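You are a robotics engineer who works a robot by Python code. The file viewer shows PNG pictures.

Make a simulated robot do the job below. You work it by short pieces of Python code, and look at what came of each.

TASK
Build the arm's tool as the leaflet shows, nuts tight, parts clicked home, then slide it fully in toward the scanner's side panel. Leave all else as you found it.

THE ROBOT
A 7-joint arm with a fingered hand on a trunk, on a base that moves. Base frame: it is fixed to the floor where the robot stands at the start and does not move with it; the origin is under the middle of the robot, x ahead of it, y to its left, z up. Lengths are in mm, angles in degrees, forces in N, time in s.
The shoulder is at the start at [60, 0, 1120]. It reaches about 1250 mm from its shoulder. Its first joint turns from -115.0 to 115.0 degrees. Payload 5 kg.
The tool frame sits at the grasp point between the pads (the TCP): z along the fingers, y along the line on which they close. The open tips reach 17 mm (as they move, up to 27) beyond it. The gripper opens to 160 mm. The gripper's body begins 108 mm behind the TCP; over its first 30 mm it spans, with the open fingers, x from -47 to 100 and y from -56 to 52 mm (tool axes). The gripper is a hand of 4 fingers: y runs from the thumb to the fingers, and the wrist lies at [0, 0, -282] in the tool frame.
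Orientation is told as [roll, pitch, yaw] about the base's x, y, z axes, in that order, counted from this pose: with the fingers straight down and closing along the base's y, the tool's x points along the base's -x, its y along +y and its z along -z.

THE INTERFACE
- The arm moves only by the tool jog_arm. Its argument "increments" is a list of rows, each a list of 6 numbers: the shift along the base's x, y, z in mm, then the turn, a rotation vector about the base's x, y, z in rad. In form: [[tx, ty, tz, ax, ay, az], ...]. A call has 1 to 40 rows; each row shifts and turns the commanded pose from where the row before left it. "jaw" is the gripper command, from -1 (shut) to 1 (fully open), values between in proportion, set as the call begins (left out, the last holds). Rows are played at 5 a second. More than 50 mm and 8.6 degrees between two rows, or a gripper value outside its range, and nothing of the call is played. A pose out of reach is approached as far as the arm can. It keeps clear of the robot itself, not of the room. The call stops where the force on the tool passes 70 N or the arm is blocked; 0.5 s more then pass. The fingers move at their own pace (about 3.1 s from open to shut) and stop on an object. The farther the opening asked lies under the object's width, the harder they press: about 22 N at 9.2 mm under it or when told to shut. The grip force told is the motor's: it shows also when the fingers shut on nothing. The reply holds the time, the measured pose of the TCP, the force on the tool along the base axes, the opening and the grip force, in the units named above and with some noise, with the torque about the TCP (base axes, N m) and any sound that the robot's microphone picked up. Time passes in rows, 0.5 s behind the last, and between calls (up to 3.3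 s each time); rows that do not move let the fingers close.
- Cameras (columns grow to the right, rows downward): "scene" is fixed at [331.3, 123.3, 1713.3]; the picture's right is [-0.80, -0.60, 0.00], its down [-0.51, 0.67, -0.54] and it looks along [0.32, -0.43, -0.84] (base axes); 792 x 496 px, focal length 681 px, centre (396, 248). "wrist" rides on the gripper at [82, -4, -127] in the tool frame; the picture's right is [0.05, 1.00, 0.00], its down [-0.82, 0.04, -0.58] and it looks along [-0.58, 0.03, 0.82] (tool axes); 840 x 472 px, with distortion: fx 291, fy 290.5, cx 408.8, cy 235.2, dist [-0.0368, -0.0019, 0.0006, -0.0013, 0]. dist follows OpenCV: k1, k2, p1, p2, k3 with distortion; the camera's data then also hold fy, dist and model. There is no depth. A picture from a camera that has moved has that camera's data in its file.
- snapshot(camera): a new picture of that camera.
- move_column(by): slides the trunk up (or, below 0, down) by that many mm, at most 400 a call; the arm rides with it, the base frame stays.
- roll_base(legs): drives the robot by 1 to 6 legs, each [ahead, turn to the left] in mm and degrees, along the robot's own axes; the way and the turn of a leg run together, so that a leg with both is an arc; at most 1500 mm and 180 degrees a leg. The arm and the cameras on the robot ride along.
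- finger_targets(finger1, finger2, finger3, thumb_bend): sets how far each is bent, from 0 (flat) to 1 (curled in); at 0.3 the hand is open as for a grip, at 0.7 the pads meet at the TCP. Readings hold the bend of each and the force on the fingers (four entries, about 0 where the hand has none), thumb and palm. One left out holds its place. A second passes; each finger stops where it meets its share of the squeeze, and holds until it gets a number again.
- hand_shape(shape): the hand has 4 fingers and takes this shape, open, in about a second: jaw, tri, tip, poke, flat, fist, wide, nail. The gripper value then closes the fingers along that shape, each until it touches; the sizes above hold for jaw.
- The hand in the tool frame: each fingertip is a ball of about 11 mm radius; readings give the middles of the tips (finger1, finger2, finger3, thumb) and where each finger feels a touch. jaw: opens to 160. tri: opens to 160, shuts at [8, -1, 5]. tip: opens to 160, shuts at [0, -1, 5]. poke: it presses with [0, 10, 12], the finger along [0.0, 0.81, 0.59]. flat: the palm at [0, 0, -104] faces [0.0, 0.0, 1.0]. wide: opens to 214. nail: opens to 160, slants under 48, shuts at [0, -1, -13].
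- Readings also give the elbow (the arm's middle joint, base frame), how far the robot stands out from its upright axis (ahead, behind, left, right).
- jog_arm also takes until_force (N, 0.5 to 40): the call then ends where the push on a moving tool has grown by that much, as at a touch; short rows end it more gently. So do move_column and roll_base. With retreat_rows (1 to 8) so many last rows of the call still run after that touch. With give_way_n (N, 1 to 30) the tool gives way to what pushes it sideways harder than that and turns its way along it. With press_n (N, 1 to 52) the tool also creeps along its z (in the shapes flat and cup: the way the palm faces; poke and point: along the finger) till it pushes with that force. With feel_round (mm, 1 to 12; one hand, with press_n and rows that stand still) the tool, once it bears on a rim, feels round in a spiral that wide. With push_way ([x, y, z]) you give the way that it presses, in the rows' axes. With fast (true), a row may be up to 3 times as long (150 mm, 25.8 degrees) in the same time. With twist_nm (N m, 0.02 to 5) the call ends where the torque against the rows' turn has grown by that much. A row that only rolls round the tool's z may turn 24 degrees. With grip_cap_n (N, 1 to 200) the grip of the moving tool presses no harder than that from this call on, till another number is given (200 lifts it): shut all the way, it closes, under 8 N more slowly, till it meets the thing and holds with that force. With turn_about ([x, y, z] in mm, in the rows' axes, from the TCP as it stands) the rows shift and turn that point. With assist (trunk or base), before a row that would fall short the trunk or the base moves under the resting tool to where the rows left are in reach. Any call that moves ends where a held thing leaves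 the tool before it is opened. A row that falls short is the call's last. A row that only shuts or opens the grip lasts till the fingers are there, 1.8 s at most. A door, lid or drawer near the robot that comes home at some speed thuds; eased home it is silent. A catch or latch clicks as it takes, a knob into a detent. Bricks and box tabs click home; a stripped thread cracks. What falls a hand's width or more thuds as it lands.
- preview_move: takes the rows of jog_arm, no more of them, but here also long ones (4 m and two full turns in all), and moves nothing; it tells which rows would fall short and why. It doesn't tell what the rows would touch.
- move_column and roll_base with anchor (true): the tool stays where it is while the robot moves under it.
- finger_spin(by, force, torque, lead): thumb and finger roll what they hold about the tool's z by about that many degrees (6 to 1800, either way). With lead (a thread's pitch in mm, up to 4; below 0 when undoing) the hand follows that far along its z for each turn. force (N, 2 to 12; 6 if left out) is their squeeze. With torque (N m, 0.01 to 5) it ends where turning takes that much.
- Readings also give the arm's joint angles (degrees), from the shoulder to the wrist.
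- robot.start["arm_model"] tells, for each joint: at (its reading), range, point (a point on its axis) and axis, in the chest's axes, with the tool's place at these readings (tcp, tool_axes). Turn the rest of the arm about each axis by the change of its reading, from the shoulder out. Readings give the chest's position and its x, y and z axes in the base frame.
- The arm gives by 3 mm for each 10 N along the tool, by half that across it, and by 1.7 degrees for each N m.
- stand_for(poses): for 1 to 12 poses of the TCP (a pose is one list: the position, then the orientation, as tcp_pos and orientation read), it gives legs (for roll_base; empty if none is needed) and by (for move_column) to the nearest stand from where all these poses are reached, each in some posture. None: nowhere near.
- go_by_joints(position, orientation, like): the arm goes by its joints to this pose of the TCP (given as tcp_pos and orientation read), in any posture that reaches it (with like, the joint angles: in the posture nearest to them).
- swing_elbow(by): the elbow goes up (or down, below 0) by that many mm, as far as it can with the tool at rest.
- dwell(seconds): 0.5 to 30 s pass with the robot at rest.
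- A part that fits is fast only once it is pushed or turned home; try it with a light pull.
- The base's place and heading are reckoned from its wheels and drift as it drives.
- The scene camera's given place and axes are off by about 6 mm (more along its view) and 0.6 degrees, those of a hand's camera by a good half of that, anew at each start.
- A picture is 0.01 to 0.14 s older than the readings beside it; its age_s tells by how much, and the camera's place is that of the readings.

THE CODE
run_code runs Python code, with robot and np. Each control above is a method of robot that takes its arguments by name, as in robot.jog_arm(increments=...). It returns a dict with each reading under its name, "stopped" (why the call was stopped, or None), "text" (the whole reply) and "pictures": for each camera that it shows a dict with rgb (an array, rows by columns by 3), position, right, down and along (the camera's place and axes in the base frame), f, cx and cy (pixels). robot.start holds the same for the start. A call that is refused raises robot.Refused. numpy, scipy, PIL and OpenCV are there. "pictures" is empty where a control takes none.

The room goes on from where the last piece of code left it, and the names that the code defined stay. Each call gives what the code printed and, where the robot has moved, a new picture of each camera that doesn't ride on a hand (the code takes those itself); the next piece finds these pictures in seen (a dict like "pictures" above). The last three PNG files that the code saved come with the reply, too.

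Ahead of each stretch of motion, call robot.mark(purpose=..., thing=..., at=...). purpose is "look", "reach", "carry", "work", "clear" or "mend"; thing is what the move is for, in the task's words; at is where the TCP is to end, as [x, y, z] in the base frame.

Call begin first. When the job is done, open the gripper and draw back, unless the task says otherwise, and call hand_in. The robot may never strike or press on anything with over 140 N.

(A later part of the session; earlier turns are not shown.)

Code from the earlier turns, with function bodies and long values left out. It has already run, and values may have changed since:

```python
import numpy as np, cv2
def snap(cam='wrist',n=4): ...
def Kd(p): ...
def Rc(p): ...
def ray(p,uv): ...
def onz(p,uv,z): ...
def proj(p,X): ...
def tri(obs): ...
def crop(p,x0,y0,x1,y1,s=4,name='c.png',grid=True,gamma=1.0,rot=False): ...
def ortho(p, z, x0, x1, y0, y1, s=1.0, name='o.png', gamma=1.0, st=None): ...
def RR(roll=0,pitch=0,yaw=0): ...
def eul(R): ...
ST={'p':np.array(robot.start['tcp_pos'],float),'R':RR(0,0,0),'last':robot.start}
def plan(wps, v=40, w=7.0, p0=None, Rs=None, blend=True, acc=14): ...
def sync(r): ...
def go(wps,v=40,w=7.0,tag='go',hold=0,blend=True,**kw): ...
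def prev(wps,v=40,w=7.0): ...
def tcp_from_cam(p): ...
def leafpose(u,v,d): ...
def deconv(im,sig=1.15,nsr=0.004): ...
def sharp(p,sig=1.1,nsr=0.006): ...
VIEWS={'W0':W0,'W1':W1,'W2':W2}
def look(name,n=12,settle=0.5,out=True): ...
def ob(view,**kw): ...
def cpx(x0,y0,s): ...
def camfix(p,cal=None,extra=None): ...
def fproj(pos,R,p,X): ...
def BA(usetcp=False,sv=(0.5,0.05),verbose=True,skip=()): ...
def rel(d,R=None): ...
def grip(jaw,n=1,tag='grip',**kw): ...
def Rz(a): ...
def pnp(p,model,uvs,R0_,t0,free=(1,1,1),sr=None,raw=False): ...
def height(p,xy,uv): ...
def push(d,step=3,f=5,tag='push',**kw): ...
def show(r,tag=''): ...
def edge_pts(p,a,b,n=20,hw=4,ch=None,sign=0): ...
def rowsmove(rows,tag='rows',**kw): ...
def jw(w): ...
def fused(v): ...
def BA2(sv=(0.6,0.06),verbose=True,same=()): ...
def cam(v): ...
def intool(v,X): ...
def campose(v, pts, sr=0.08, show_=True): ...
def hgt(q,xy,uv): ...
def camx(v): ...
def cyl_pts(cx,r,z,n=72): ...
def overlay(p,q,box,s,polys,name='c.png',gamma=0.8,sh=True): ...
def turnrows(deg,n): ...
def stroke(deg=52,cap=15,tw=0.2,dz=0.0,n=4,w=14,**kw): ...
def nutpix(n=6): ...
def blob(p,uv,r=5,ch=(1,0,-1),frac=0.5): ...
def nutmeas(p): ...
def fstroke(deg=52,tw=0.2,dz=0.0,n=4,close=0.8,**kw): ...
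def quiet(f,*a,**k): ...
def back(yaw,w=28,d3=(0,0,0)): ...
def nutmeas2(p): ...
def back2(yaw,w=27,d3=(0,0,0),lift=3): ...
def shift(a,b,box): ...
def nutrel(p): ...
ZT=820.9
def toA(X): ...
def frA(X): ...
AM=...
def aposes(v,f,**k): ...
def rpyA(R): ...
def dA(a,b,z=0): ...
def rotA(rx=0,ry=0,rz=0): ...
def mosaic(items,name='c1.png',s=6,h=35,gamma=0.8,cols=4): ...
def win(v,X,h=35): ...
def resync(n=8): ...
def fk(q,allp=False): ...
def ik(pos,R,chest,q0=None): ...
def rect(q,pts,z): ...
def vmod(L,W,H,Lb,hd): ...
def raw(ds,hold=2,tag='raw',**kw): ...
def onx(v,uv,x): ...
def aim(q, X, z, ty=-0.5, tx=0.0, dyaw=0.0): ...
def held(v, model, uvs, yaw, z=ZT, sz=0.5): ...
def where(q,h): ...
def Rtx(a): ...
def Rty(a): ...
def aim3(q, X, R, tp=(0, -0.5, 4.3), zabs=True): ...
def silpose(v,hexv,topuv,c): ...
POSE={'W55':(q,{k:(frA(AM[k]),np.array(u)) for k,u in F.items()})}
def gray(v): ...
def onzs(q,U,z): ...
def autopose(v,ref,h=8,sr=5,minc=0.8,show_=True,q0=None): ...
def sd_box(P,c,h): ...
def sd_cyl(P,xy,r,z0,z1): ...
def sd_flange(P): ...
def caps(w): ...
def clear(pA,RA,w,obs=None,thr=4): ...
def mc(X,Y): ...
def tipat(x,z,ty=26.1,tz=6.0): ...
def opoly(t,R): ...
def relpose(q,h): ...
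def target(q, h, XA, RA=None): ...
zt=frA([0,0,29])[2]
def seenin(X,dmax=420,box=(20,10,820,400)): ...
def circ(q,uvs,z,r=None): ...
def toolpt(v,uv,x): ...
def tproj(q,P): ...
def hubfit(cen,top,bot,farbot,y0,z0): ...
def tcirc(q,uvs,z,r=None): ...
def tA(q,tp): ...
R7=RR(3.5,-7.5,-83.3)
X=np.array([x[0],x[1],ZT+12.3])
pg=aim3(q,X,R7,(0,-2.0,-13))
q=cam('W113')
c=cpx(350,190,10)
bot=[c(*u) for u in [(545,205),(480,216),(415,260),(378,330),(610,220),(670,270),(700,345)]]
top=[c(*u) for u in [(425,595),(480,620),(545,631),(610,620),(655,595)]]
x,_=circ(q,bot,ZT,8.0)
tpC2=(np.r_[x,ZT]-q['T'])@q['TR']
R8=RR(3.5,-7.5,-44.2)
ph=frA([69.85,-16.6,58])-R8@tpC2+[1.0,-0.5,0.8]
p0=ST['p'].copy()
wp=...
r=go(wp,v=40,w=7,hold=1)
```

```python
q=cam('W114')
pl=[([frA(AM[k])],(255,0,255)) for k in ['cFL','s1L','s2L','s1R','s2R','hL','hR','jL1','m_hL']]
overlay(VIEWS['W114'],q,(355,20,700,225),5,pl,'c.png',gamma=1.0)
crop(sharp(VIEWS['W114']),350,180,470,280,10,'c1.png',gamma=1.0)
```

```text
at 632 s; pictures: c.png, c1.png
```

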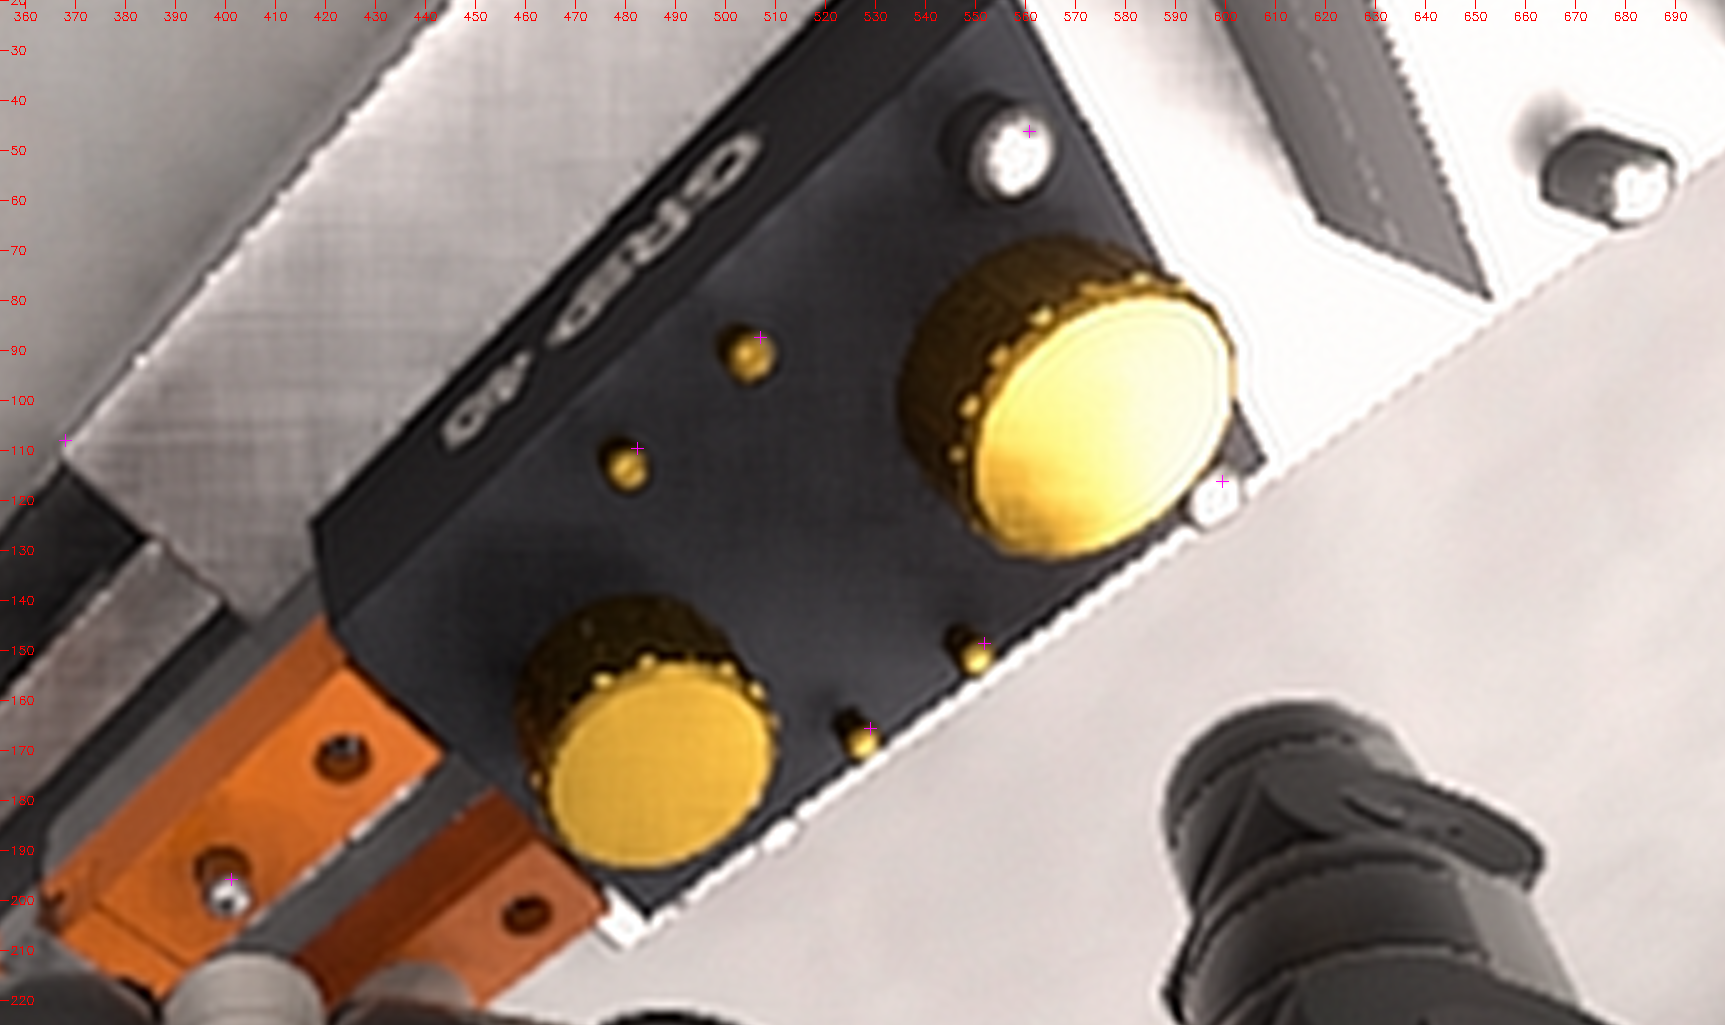

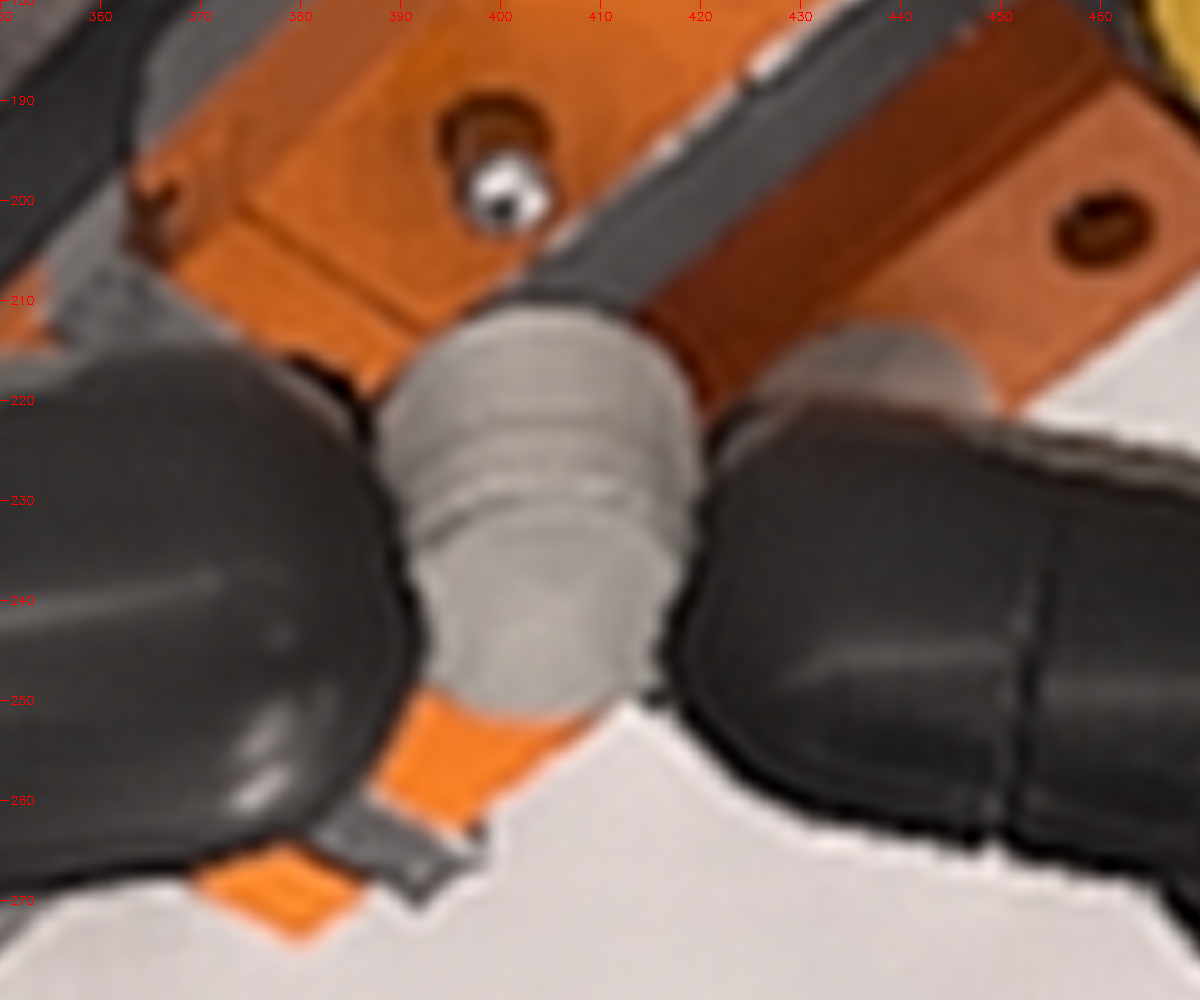

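```python
c=cpx(355,20,5)
f={'hL':c(1014,155),'hR':c(1213,497),'s1L':c(751,357),'s2L':c(627,468),'s1R':c(976,658),'s2R':c(862,742),'cFL':c(62,456),'jL1':(400.7,199.5),'m_hR':c(1638,191)}
q=aposes('W114',f)
POSE['W114']=(q,{k:(frA(AM[k]),np.array(u)) for k,u in f.items()})
x=tA(q,tpC2)
print('pin',toA(onz(q,f['jL1'],frA([0,0,34.9])[2])),'hole',toA(onz(q,(399.4,193.5),zt)),toA(onz(q,c(343,758),zt)),toA(onz(q,c(526,915),zt)))
da,db=69.85-x[0],-16.5-x[1]
if max(abs(da),abs(db))<4:
    dz=38.8-x[2]
    r=go([rel(dA(da,db,dz*0.55)),rel(dA(da,db,dz))],v=9,hold=1)
    look('W115',out=False)
    q=autopose('W115','W114',minc=0.75)
    tA(q,tpC2);print(ST['last']['touch'])
    crop(sharp(VIEWS['W115']),320,130,560,300,6,'c1.png',gamma=0.8)
```

```text
campose W114 [-0.67  1.77 -0.65 -0.03  0.02 -0.13] T [ 546.99 -522.05  929.99] res [0.9 0.3 0.  0.3 0.3 0.4 0.4 0.8 1.8]
 point in A [ 67.63 -17.21  58.57]
pin [ 69.98 -16.12  34.9 ] hole [ 70.31 -16.58  29.  ] [ 50.25 -16.68  29.  ] [50.29 16.24 29.  ]
go t 633.7 pos [548.5, -527.2, 909.5] ori [3.9, -7.6, -44.5] F [0.1, -0.7, -0.1] T [0.0, 0.01, 0.02] w 10.8 g 12.5
   >> touch: [-, [0.4, 5.6, -13.0], -, [0.7, -8.8, -13.2]]
   err [-1.16 -0.35 -0.93] q [54.0, 38.9, 10.0, 96.5, -3.5, 37.6, -89.9]
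W115 tcp [548.4, -527.2, 909.6] [3.9, -7.6, -44.5] camtcp [ 548.89 -525.96  909.13] [  3.96  -7.52 -44.48] w 10.8 F [0.6, -0.3, 0.1]
 matched ['hL', 'hR', 's1L', 's2L', 's1R', 's2R', 'cFL', 'm_hR']
 campose W115 [-0.21  1.35 -0.13 -0.03 -0.   -0.02] T [ 548.39 -525.37  909.55] res [0.2 1.5 0.7 0.1 1.3 0.4 0.3 0.2]
 point in A [ 71.06 -16.09  38.13]
[None, [1.0, 6.1, -13.5], None, [1.3, -8.8, -14.9]]
at 634 s; pictures: scene, c1.png
```

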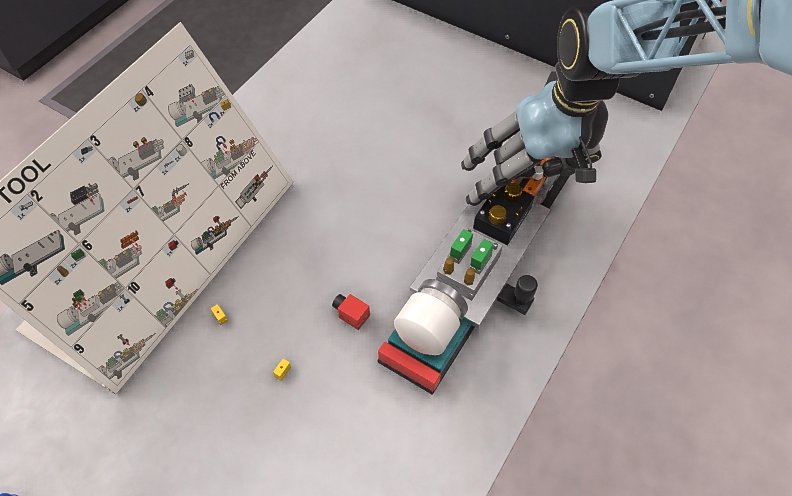

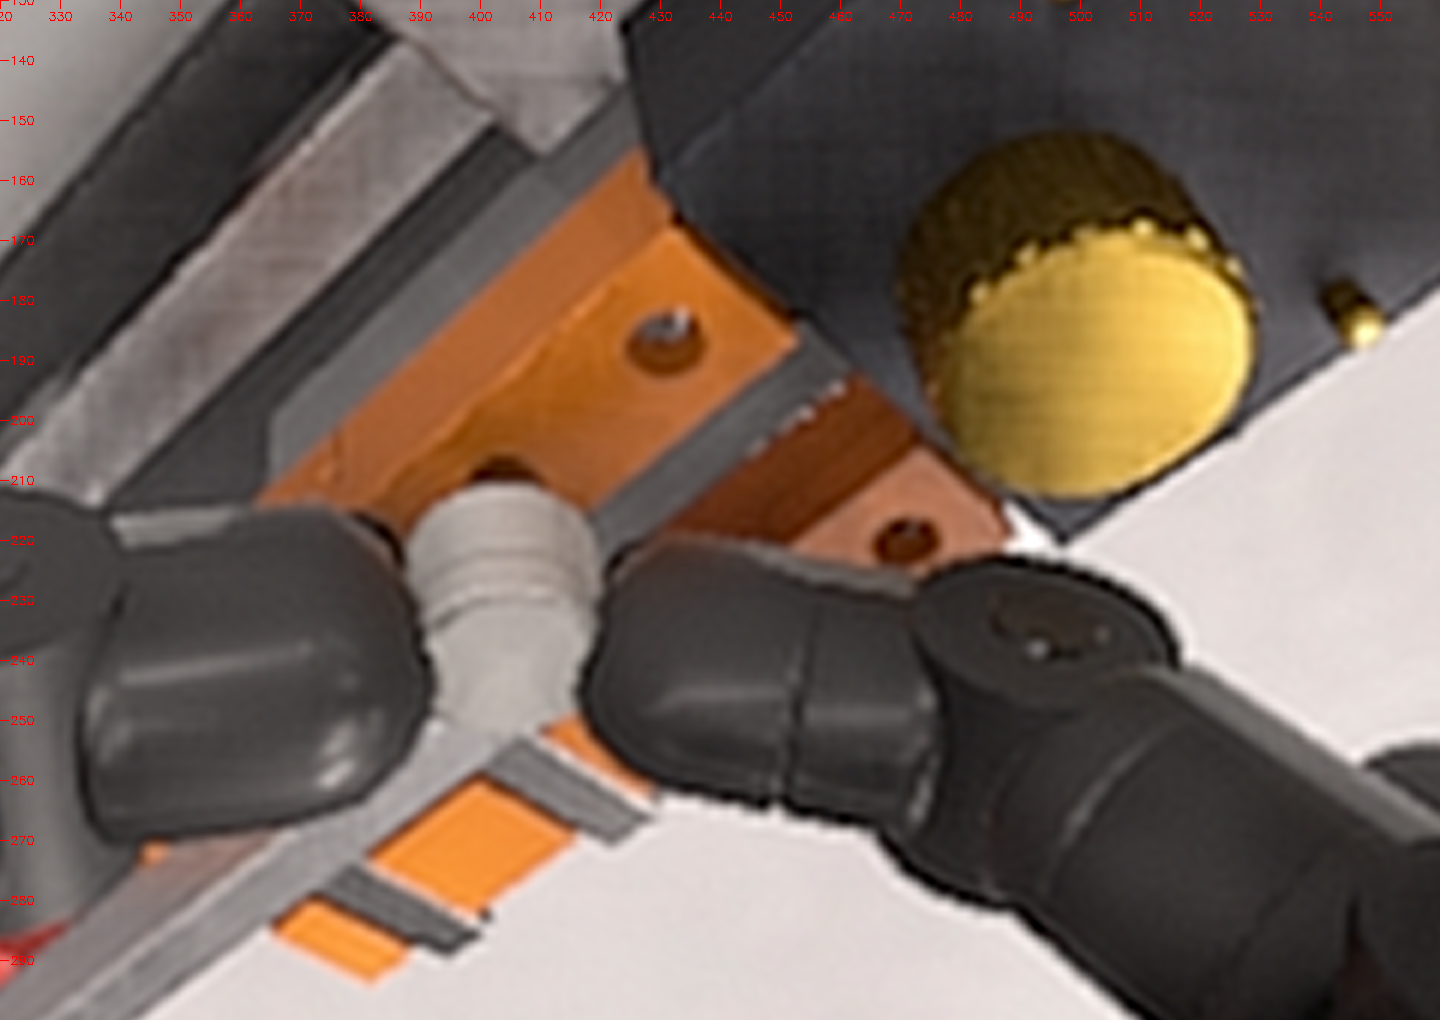

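```python
robot.mark(purpose='work',thing='second white cap onto the long pin',at=[float(x) for x in ST['p']+dA(-0.5,0,-10)])
r=raw([dA(-0.45,-0.2,-1.0)],hold=1)
look('W116',out=False)
q=autopose('W116','W115',minc=0.75)
tA(q,tpC2);print(ST['last']['joint angles'])
```

```text
raw t 634.6 pos [546.3, -525.4, 908.6] ori [3.9, -7.6, -44.5] F [0.4, 0.1, -0.5] T [-0.04, -0.01, -0.05] w 10.8 g 12.9
   >> touch: [-, [1.2, 5.5, -12.9], -, [0.7, -9.5, -13.3]]
W116 tcp [546.3, -525.5, 908.7] [3.9, -7.6, -44.5] camtcp [ 547.51 -525.63  907.42] [  3.89  -7.57 -44.54] w 10.8 F [-0.1, 0.5, 0.1]
 matched ['hL', 'hR', 's1L', 's2L', 's1R', 's2R', 'cFL', 'm_hR']
 campose W116 [ 0.96  0.79 -0.25  0.01 -0.02  0.02] T [ 547.87 -524.72  908.39] res [0.1 0.1 0.1 0.  0.4 0.3 0.2 0. ]
 point in A [ 70.37 -16.55  36.97]
[54.0, 38.9, 10.0, 96.6, -3.5, 37.4, -89.9]
at 635 s; pictures: scene
```

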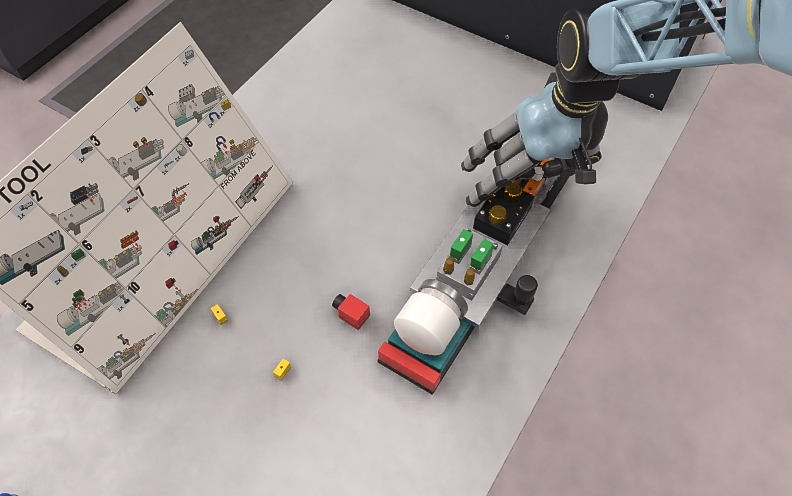

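```python
r=raw([dA(-0.3,0.1,-0.7),[0,0,-1.3],[0,0,-1.4],[0,0,-1.5]],hold=2)
look('W117',out=False,settle=0)
q=autopose('W117','W116',minc=0.75)
tA(q,tpC2);print(ST['last']['finger forces'])
crop(sharp(VIEWS['W117']),320,130,560,300,6,'c1.png',gamma=0.8)
```

```text
raw t 636.4 pos [547.4, -525.9, 903.0] ori [3.9, -7.6, -44.5] F [0.3, 0.4, -0.5] T [-0.02, -0.02, -0.03] w 10.7 g 13.0
   >> mean force: [0.48, 0.5, 0.24] | touch: [-, [1.2, 6.0, -12.6], -, [0.8, -9.3, -13.6]]
W117 tcp [547.4, -525.9, 903.0] [3.9, -7.6, -44.5] camtcp [ 548.77 -525.87  903.69] [  4.01  -7.54 -44.51] w 10.7 F [0.3, 0.4, -0.5]
 matched ['hL', 'hR', 's1L', 's2L', 's1R', 's2R', 'cFL', 'm_hR']
 campose W117 [ 0.32  1.14  0.31 -0.02  0.01 -0.01] T [ 548.32 -524.8   903.55] res [0.2 0.3 0.  0.1 0.4 0.4 0.2 0.1]
 point in A [ 70.48 -16.12  32.12]
[0.1, 10.1, 0.0, 0.0, 9.5, 0.0]
at 636 s; pictures: scene, c1.png
```

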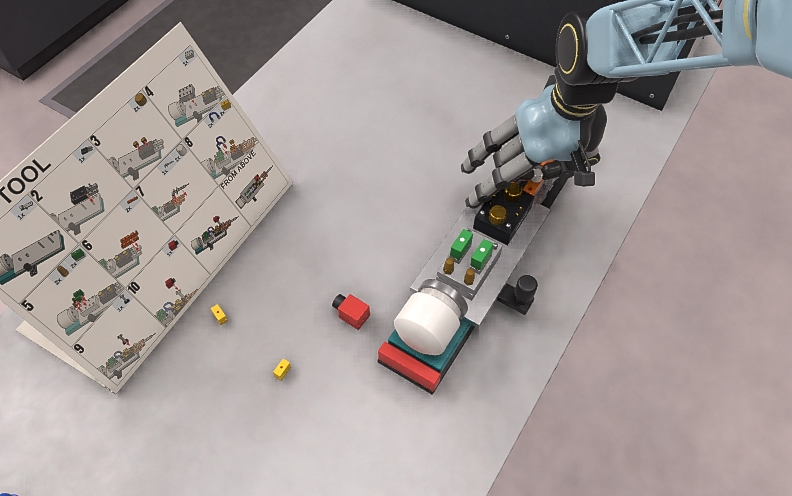

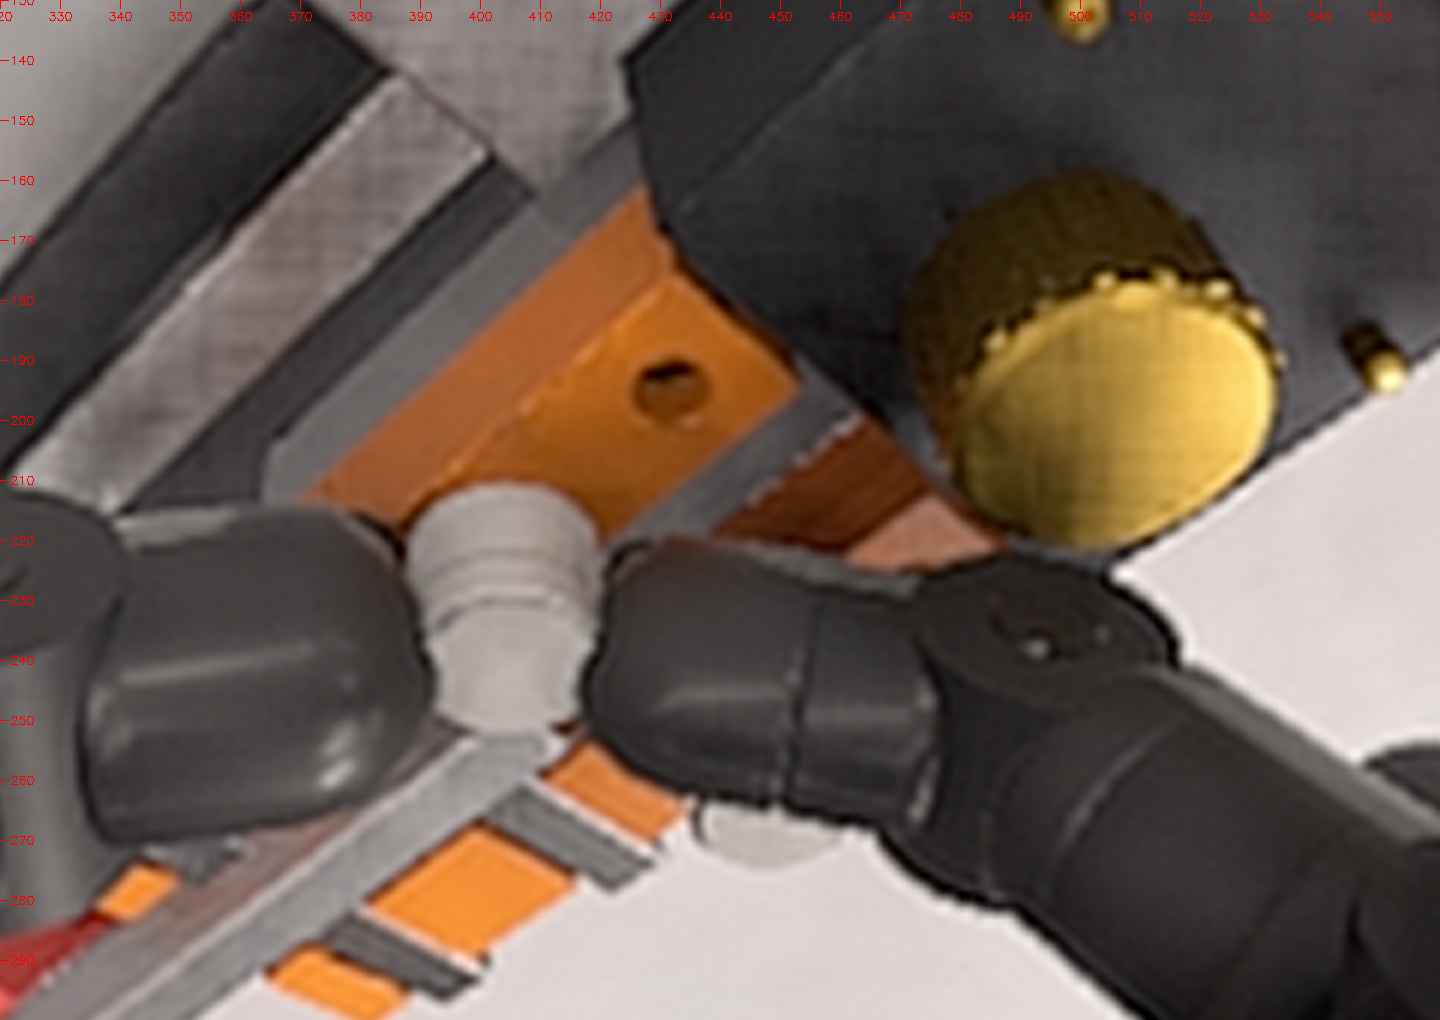

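```python
r=raw([dA(-0.2,-0.1,-1.5),[0,0,-1.5],[0,0,-1.5],[0,0,-1.5],[0,0,-1.4]],hold=2,grip_cap_n=17)
print(r['finger forces'],r['fingertips'])
```

```text
raw t 637.9 pos [547.4, -527.0, 900.9] ori [3.9, -7.7, -44.4] F [0.3, 0.8, 9.1] T [0.02, 0.0, 0.01] w 10.2 g 16.6
   >> mean force: [0.24, 0.79, 8.79] | touch: [-, [1.0, 6.6, -12.9], -, [1.6, -9.2, -14.1]]
[0.0, 17.7, 0.0, 0.0, 17.0, 0.0] [[29.5, 98.9, 2.8], [-0.1, 14.0, -11.6], [-29.9, 93.9, 4.7], [-0.4, -18.3, -14.5]]
at 638 s; pictures: scene
```

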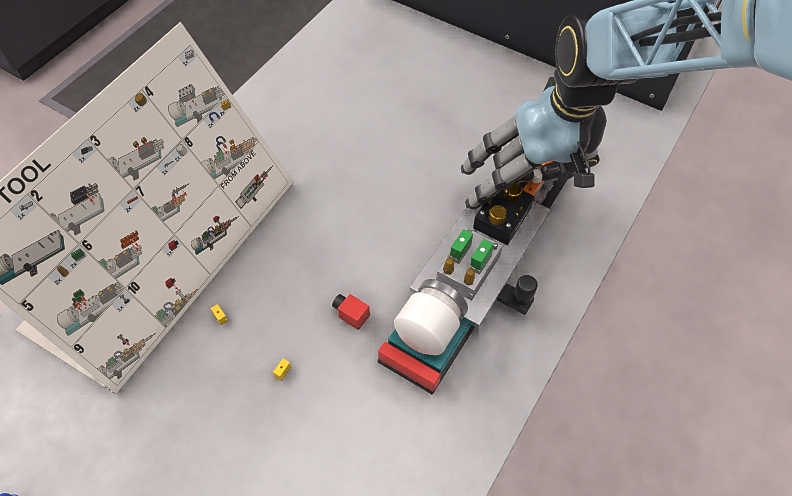

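```python
r=raw([[0,0,-1.3],[0,0,-1.3]],hold=2)
print(r['finger forces'],r['fingertips'])
look('W118',out=False,settle=0)
q=autopose('W118','W117',minc=0.75)
tA(q,tpC2)
crop(sharp(VIEWS['W118']),320,130,560,300,6,'c1.png',gamma=0.8)
```

```text
raw t 638.8 pos [547.9, -526.3, 900.3] ori [3.8, -7.8, -44.3] F [0.9, 0.0, 11.3] T [0.02, 0.1, 0.03] w 10.6 g 17.0
   >> mean force: [0.65, -0.39, 11.6] | touch: [-, [1.0, 7.2, -13.1], -, [3.0, -9.6, -11.2]] | heard: snap
[0.0, 19.4, 0.1, 0.1, 21.9, 0.0] [[29.5, 98.9, 2.8], [-0.1, 14.0, -11.6], [-29.9, 93.9, 4.7], [-0.4, -18.3, -14.5]]
W118 tcp [547.9, -526.3, 900.3] [3.8, -7.8, -44.3] camtcp [ 547.7  -526.16  899.  ] [  3.82  -7.69 -44.5 ] w 10.6 F [0.9, 0.0, 11.3]
 matched ['hL', 'hR', 's1L', 's2L', 's2R', 'cFL', 'm_hR']
 campose W118 [ 0.45  1.13 -0.68  0.01 -0.01  0.  ] T [ 548.28 -525.09  899.55] res [0.1 0.1 0.1 0.3 0.1 0.2 0. ]
 point in A [ 70.77 -16.18  28.12]
at 639 s; pictures: scene, c1.png
```

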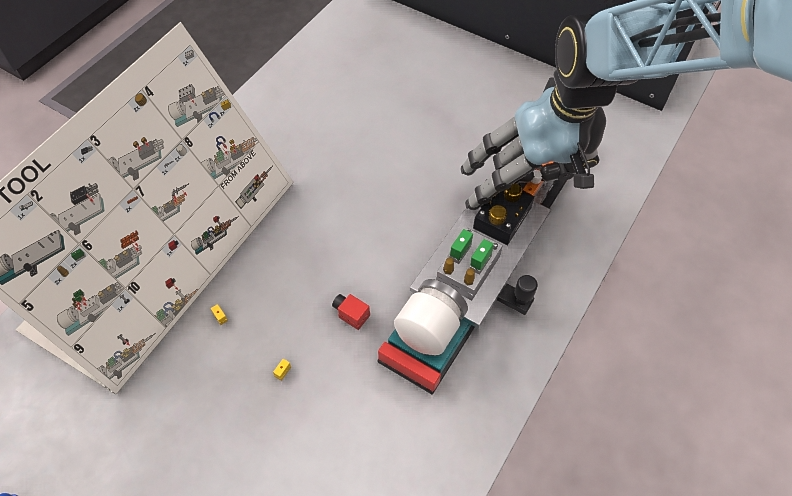

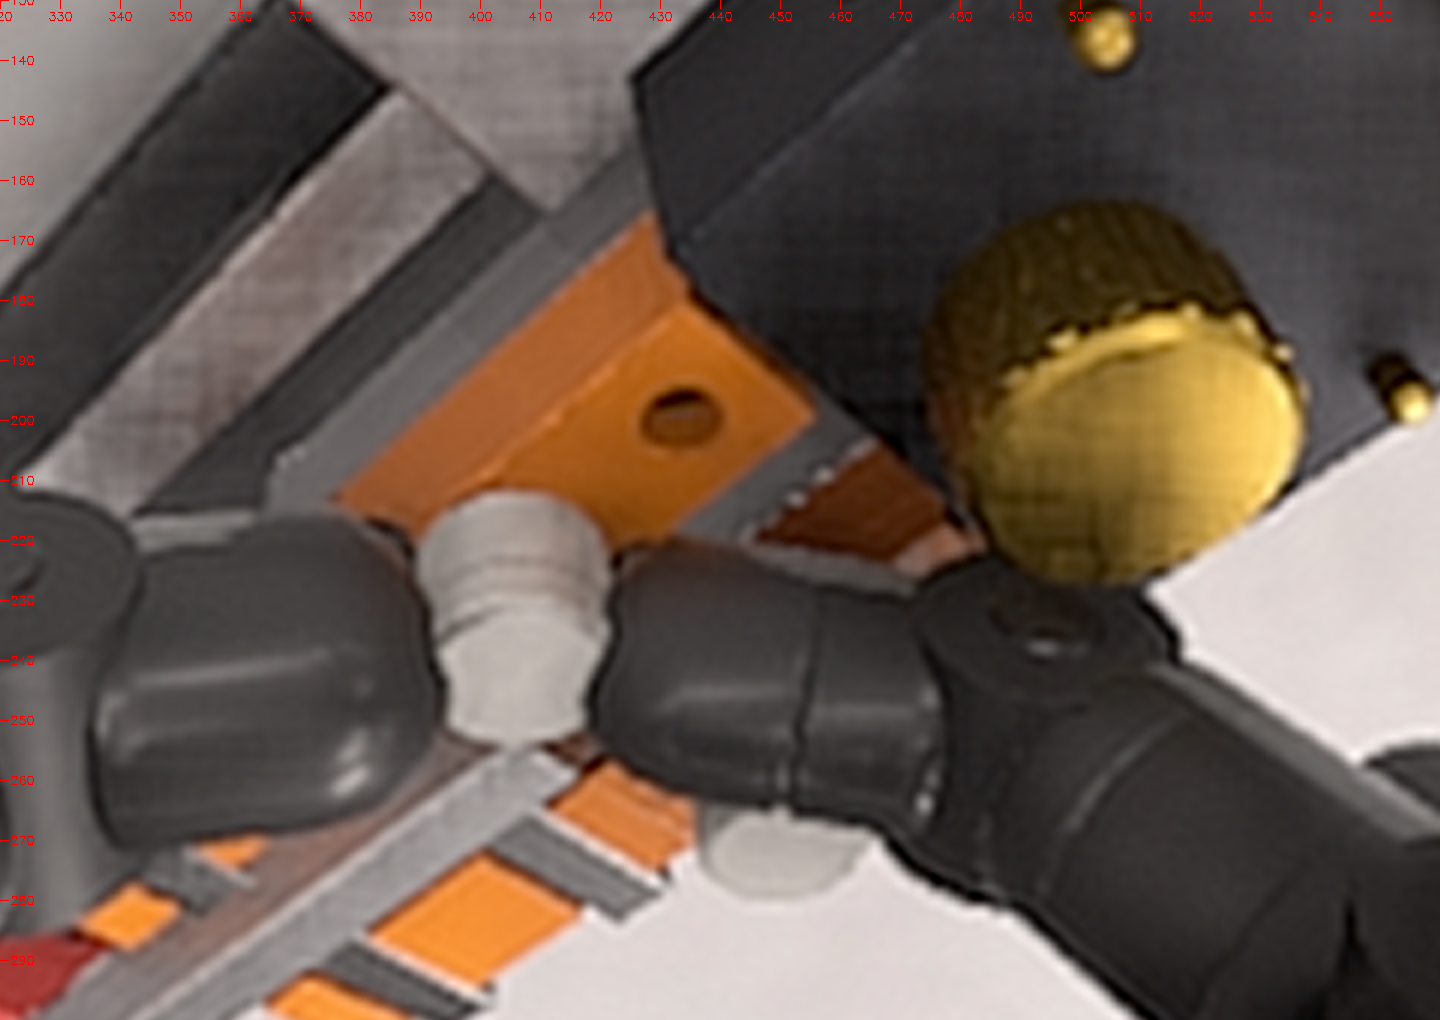

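```python
r=raw([[0,0,3.0],[0,0,3.0],[0,0,2.6]],hold=2)
print(r['finger forces'])
```

```text
raw t 639.9 pos [547.5, -525.7, 902.2] ori [3.9, -7.6, -44.4] F [0.0, 0.9, -1.2] T [0.01, 0.0, 0.03] w 8.9 g 17.0
   >> mean force: [0.14, 0.36, -0.66] | touch: [-, [0.8, 7.2, -12.8], -, [2.4, -8.9, -14.4]]
[0.0, 15.0, 0.0, 0.0, 14.2, 0.0]
at 640 s; pictures: scene
```

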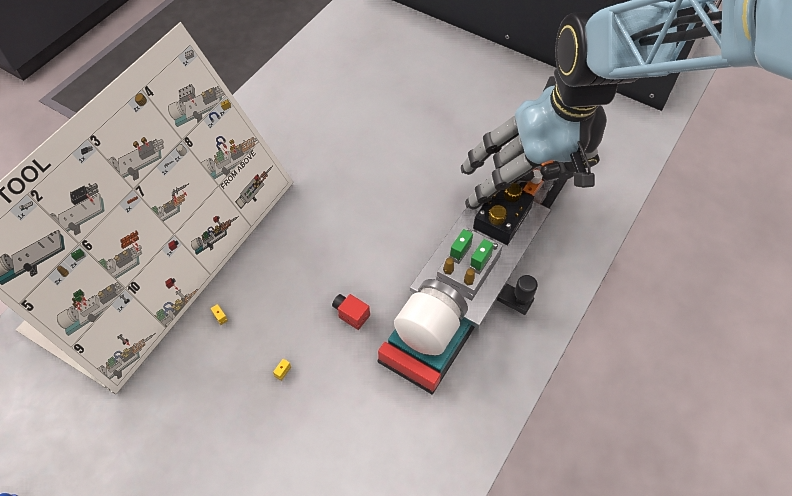

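```python
r=raw([[0,0,1.5]],hold=2)
if r['mean force'][2]<-2:
    p0=ST['p'].copy()
    robot.mark(purpose='clear',thing='second white cap',at=[float(x) for x in p0+[0,0,70]])
    r=grip(jw(23),n=1,grip_cap_n=200)
    r=go([(p0+[0,0,30],None),(p0+[25,12,72],RR(4,-5,-52))],v=20)
    S2c=np.array([802.84,-94.27,ZT])
    robot.mark(purpose='reach',thing='yellow sensor',at=[802.8,-94.3,841.0])
    r=robot.hand_shape(shape='tip');show(r)
    R9=RR(5,0,-197.2)
    r=go([(np.array([660,-390,985]),RR(5,-2,-110)),(np.array([755,-170,960]),RR(5,0,-185)),(S2c+[-4,-4,90],R9),(S2c+[1,-1,62],R9)],v=36,w=8,jaw=jw(28),hold=1)
    print(r['fingertips'])
    look('W119')
```

```text
raw t 640.6 pos [547.8, -525.4, 902.5] ori [3.9, -7.6, -44.4] F [-0.1, 1.3, -5.1] T [-0.01, -0.04, 0.0] w 8.2 g 17.4
   >> mean force: [-0.24, 0.46, -3.92] | touch: [-, [0.8, 7.9, -12.5], -, [1.8, -8.9, -12.8]]
grip t 643.0 pos [547.9, -525.6, 902.3] ori [3.9, -7.6, -44.4] F [1.1, -0.2, 1.0] T [-0.03, 0.0, 0.02] w 24.3 g 0.0
   >> mean force: [-0.05, 0.55, -0.08]
   tips [[29.8, 121.5, -12.2], [0.3, 22.1, -12.3], [-29.9, 122.2, -12.5], [0.8, -25.9, -13.9]] ff [0.0, 0.0, 0.0, 0.0, 0.0, 0.0]
go t 644.4 pos [573.2, -513.1, 975.6] ori [4.2, -5.0, -52.1] F [-0.6, 0.5, -0.7] T [-0.03, 0.01, 0.0] w 23.7 g 0.0
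   err [-1.19  0.82 -1.03] q [50.3, 35.9, 8.3, 91.5, -1.9, 47.3, -80.7]
 t 645.3 pos [573.2, -513.3, 975.3] ori [4.3, -5.0, -52.1] F [-0.1, 0.4, -0.6] T [0.01, -0.03, 0.01] w 157.7 g 0.1
go t 650.3 pos [802.5, -94.8, 883.5] ori [5.3, -0.2, 162.7] F [0.5, -0.3, 0.4] T [-0.01, -0.02, 0.02] w 28.0 g 0.0
   err [-1.34  0.47  0.6 ] q [-12.1, 51.5, -28.0, 80.9, 20.3, 54.2, 88.3]
[[29.6, 121.8, -13.2], [-0.1, 23.8, 6.3], [-30.4, 125.3, -14.9], [1.0, -26.9, 3.4]]
W119 tcp [802.6, -94.8, 883.6] [5.3, -0.2, 162.7] camtcp [803.62 -98.35 882.38] [  5.34  -0.02 162.81] w 28.0 F [0.2, -0.4, -0.3]
at 651 s; pictures: scene, w.png
```

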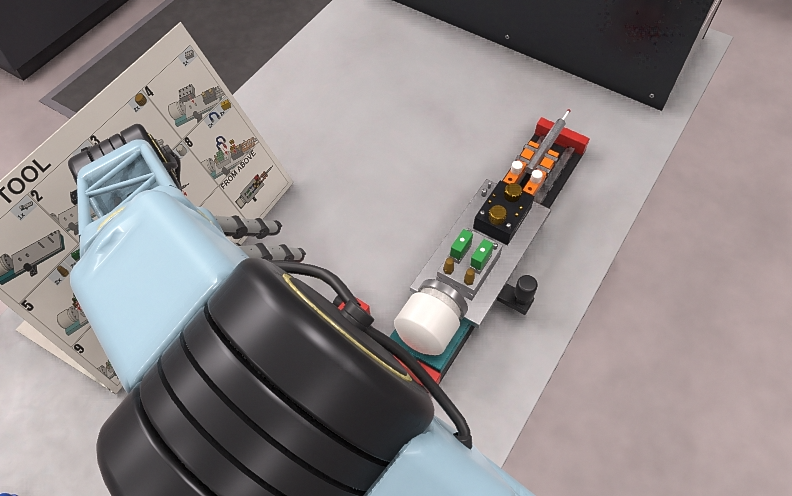

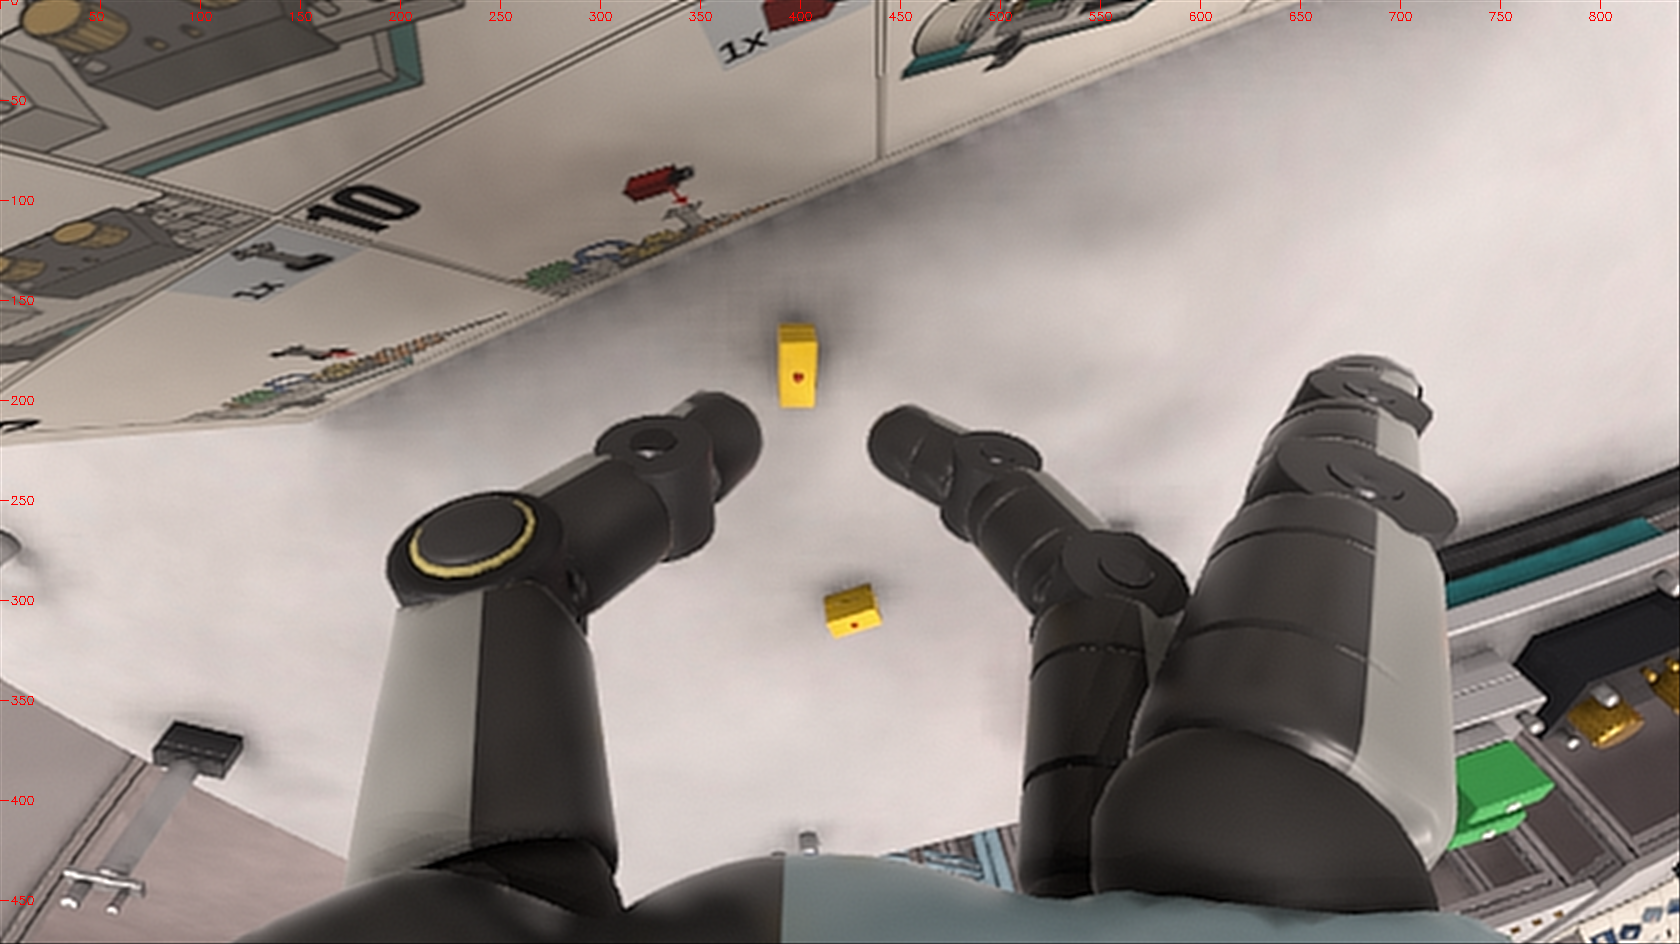

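```python
crop(sharp(VIEWS['W119']),370,150,430,215,14,'c.png',gamma=1.2)
crop(sharp(VIEWS['W119']),400,280,455,330,14,'c1.png',gamma=1.2)
crop(sharp(VIEWS['W119']),15,345,135,465,9,'c2.png',gamma=0.8)
q=cam('W119');print(q['T'],eul(q['TR']))
```

```text
[803.06 -96.4  883.54] [  5.32  -0.09 162.76]
at 651 s; pictures: c.png, c1.png, c2.png
```

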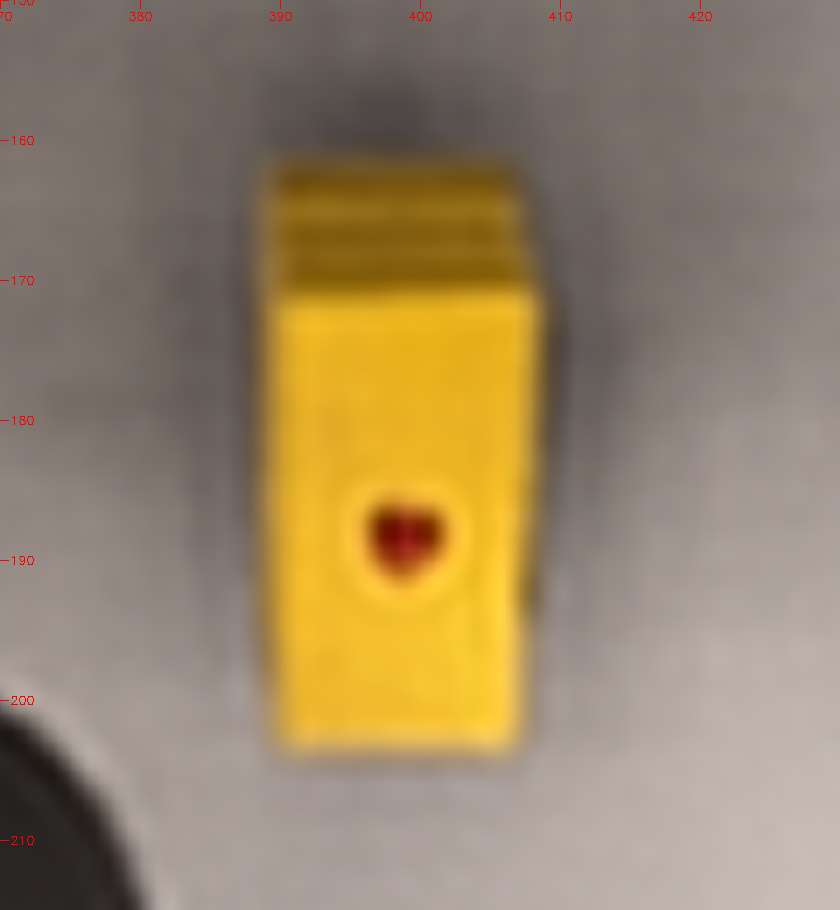

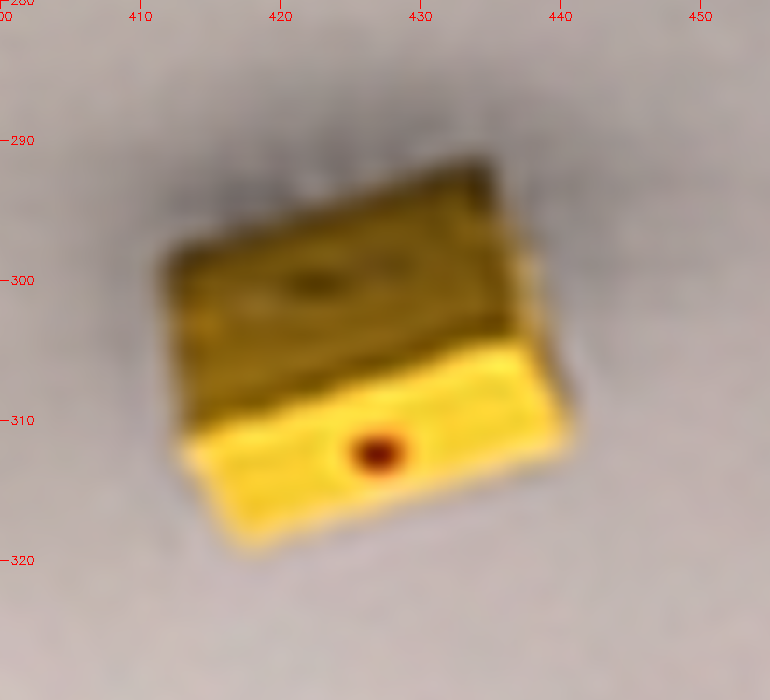

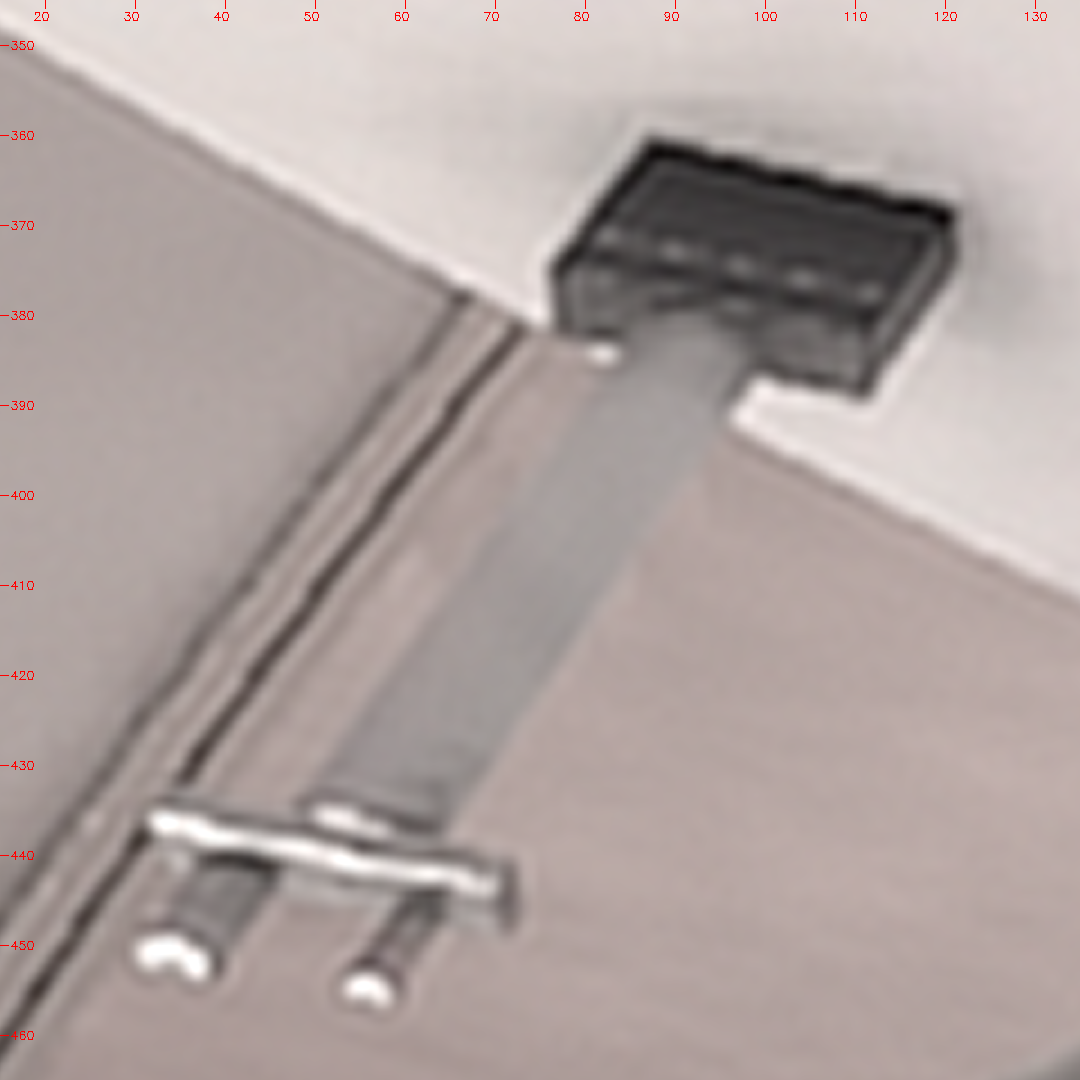

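```python
YM={'rL':(-12,-6,16),'rR':(-12,6,16),'fR':(12,6,16),'fL':(12,-6,16),'rL0':(-12,-6,0),'rR0':(-12,6,0)}
c=cpx(370,150,14)
pk={'rL':c(272,297),'rR':c(545,288),'fR':c(518,752),'fL':c(277,755),'rL0':c(268,163),'rR0':c(517,162)}
ks=list(pk);h=held('W119',[YM[k] for k in ks],[pk[k] for k in ks],162.8)
tw=q['position']+Rc(q)@h[0];Rw=Rc(q)@h[1]
c=cpx(400,280,14)
Pt=rect(q,[c(178,447),c(250,553),c(577,440),c(520,337)],ZT+16)
S1c=Pt.mean(0)
tpY=np.array([0,-2.2,19.8])
R9=RR(5,0,162.8)
pg=aim3(q,tw,R9,tpY);print(pg)
r=go([(pg+[0,0,14],R9),(pg,R9)],v=12,jaw=jw(24),hold=2)
print(r['fingertips'],r['finger forces'])
look('W120',out=False,settle=0)
crop(sharp(VIEWS['W120']),350,170,470,270,10,'c.png',gamma=1.0)
q=cam('W120');print(q['T'])
```

```text
held [802.23 -94.27 820.87 163.47] tool [-1.33 -7.59 62.23] res [ 0.4 -0.3 -0.2  0.4  0.3  0.1 -0.1  0.  -0.1 -0.3 -0.3 -0.1]
  centre [672.82 -85.85 836.9 ] sides [12.6 23.6 11.6 23.7] head -82.01
[802.87 -93.59 840.15]
go t 652.2 pos [800.7, -94.6, 841.3] ori [5.0, -0.2, 162.8] F [0.0, 0.7, 4.1] T [0.1, -0.02, 0.0] w 22.6 g 0.0
   >> mean force: [-0.19, 0.4, 3.82] | touch: [-, -, -, [3.2, -27.0, 19.1]]
   err [-2.17 -1.01  1.15] q [-11.6, 54.1, -26.8, 81.6, 21.4, 50.9, 87.8]
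[[30.6, 125.0, -14.7], [-0.3, 22.5, 6.1], [-30.4, 125.3, -14.9], [-0.5, -24.1, 3.3]] [0.1, 0.1, 0.1, 0.1, 3.5, 0.0]
W120 tcp [800.7, -94.6, 841.3] [5.0, -0.2, 162.8] camtcp [800.31 -95.43 840.22] [  5.27  -0.13 162.88] w 22.6 F [0.0, 0.7, 4.1]
[800.52 -94.97 841.26]
at 652 s; pictures: scene, c.png
```

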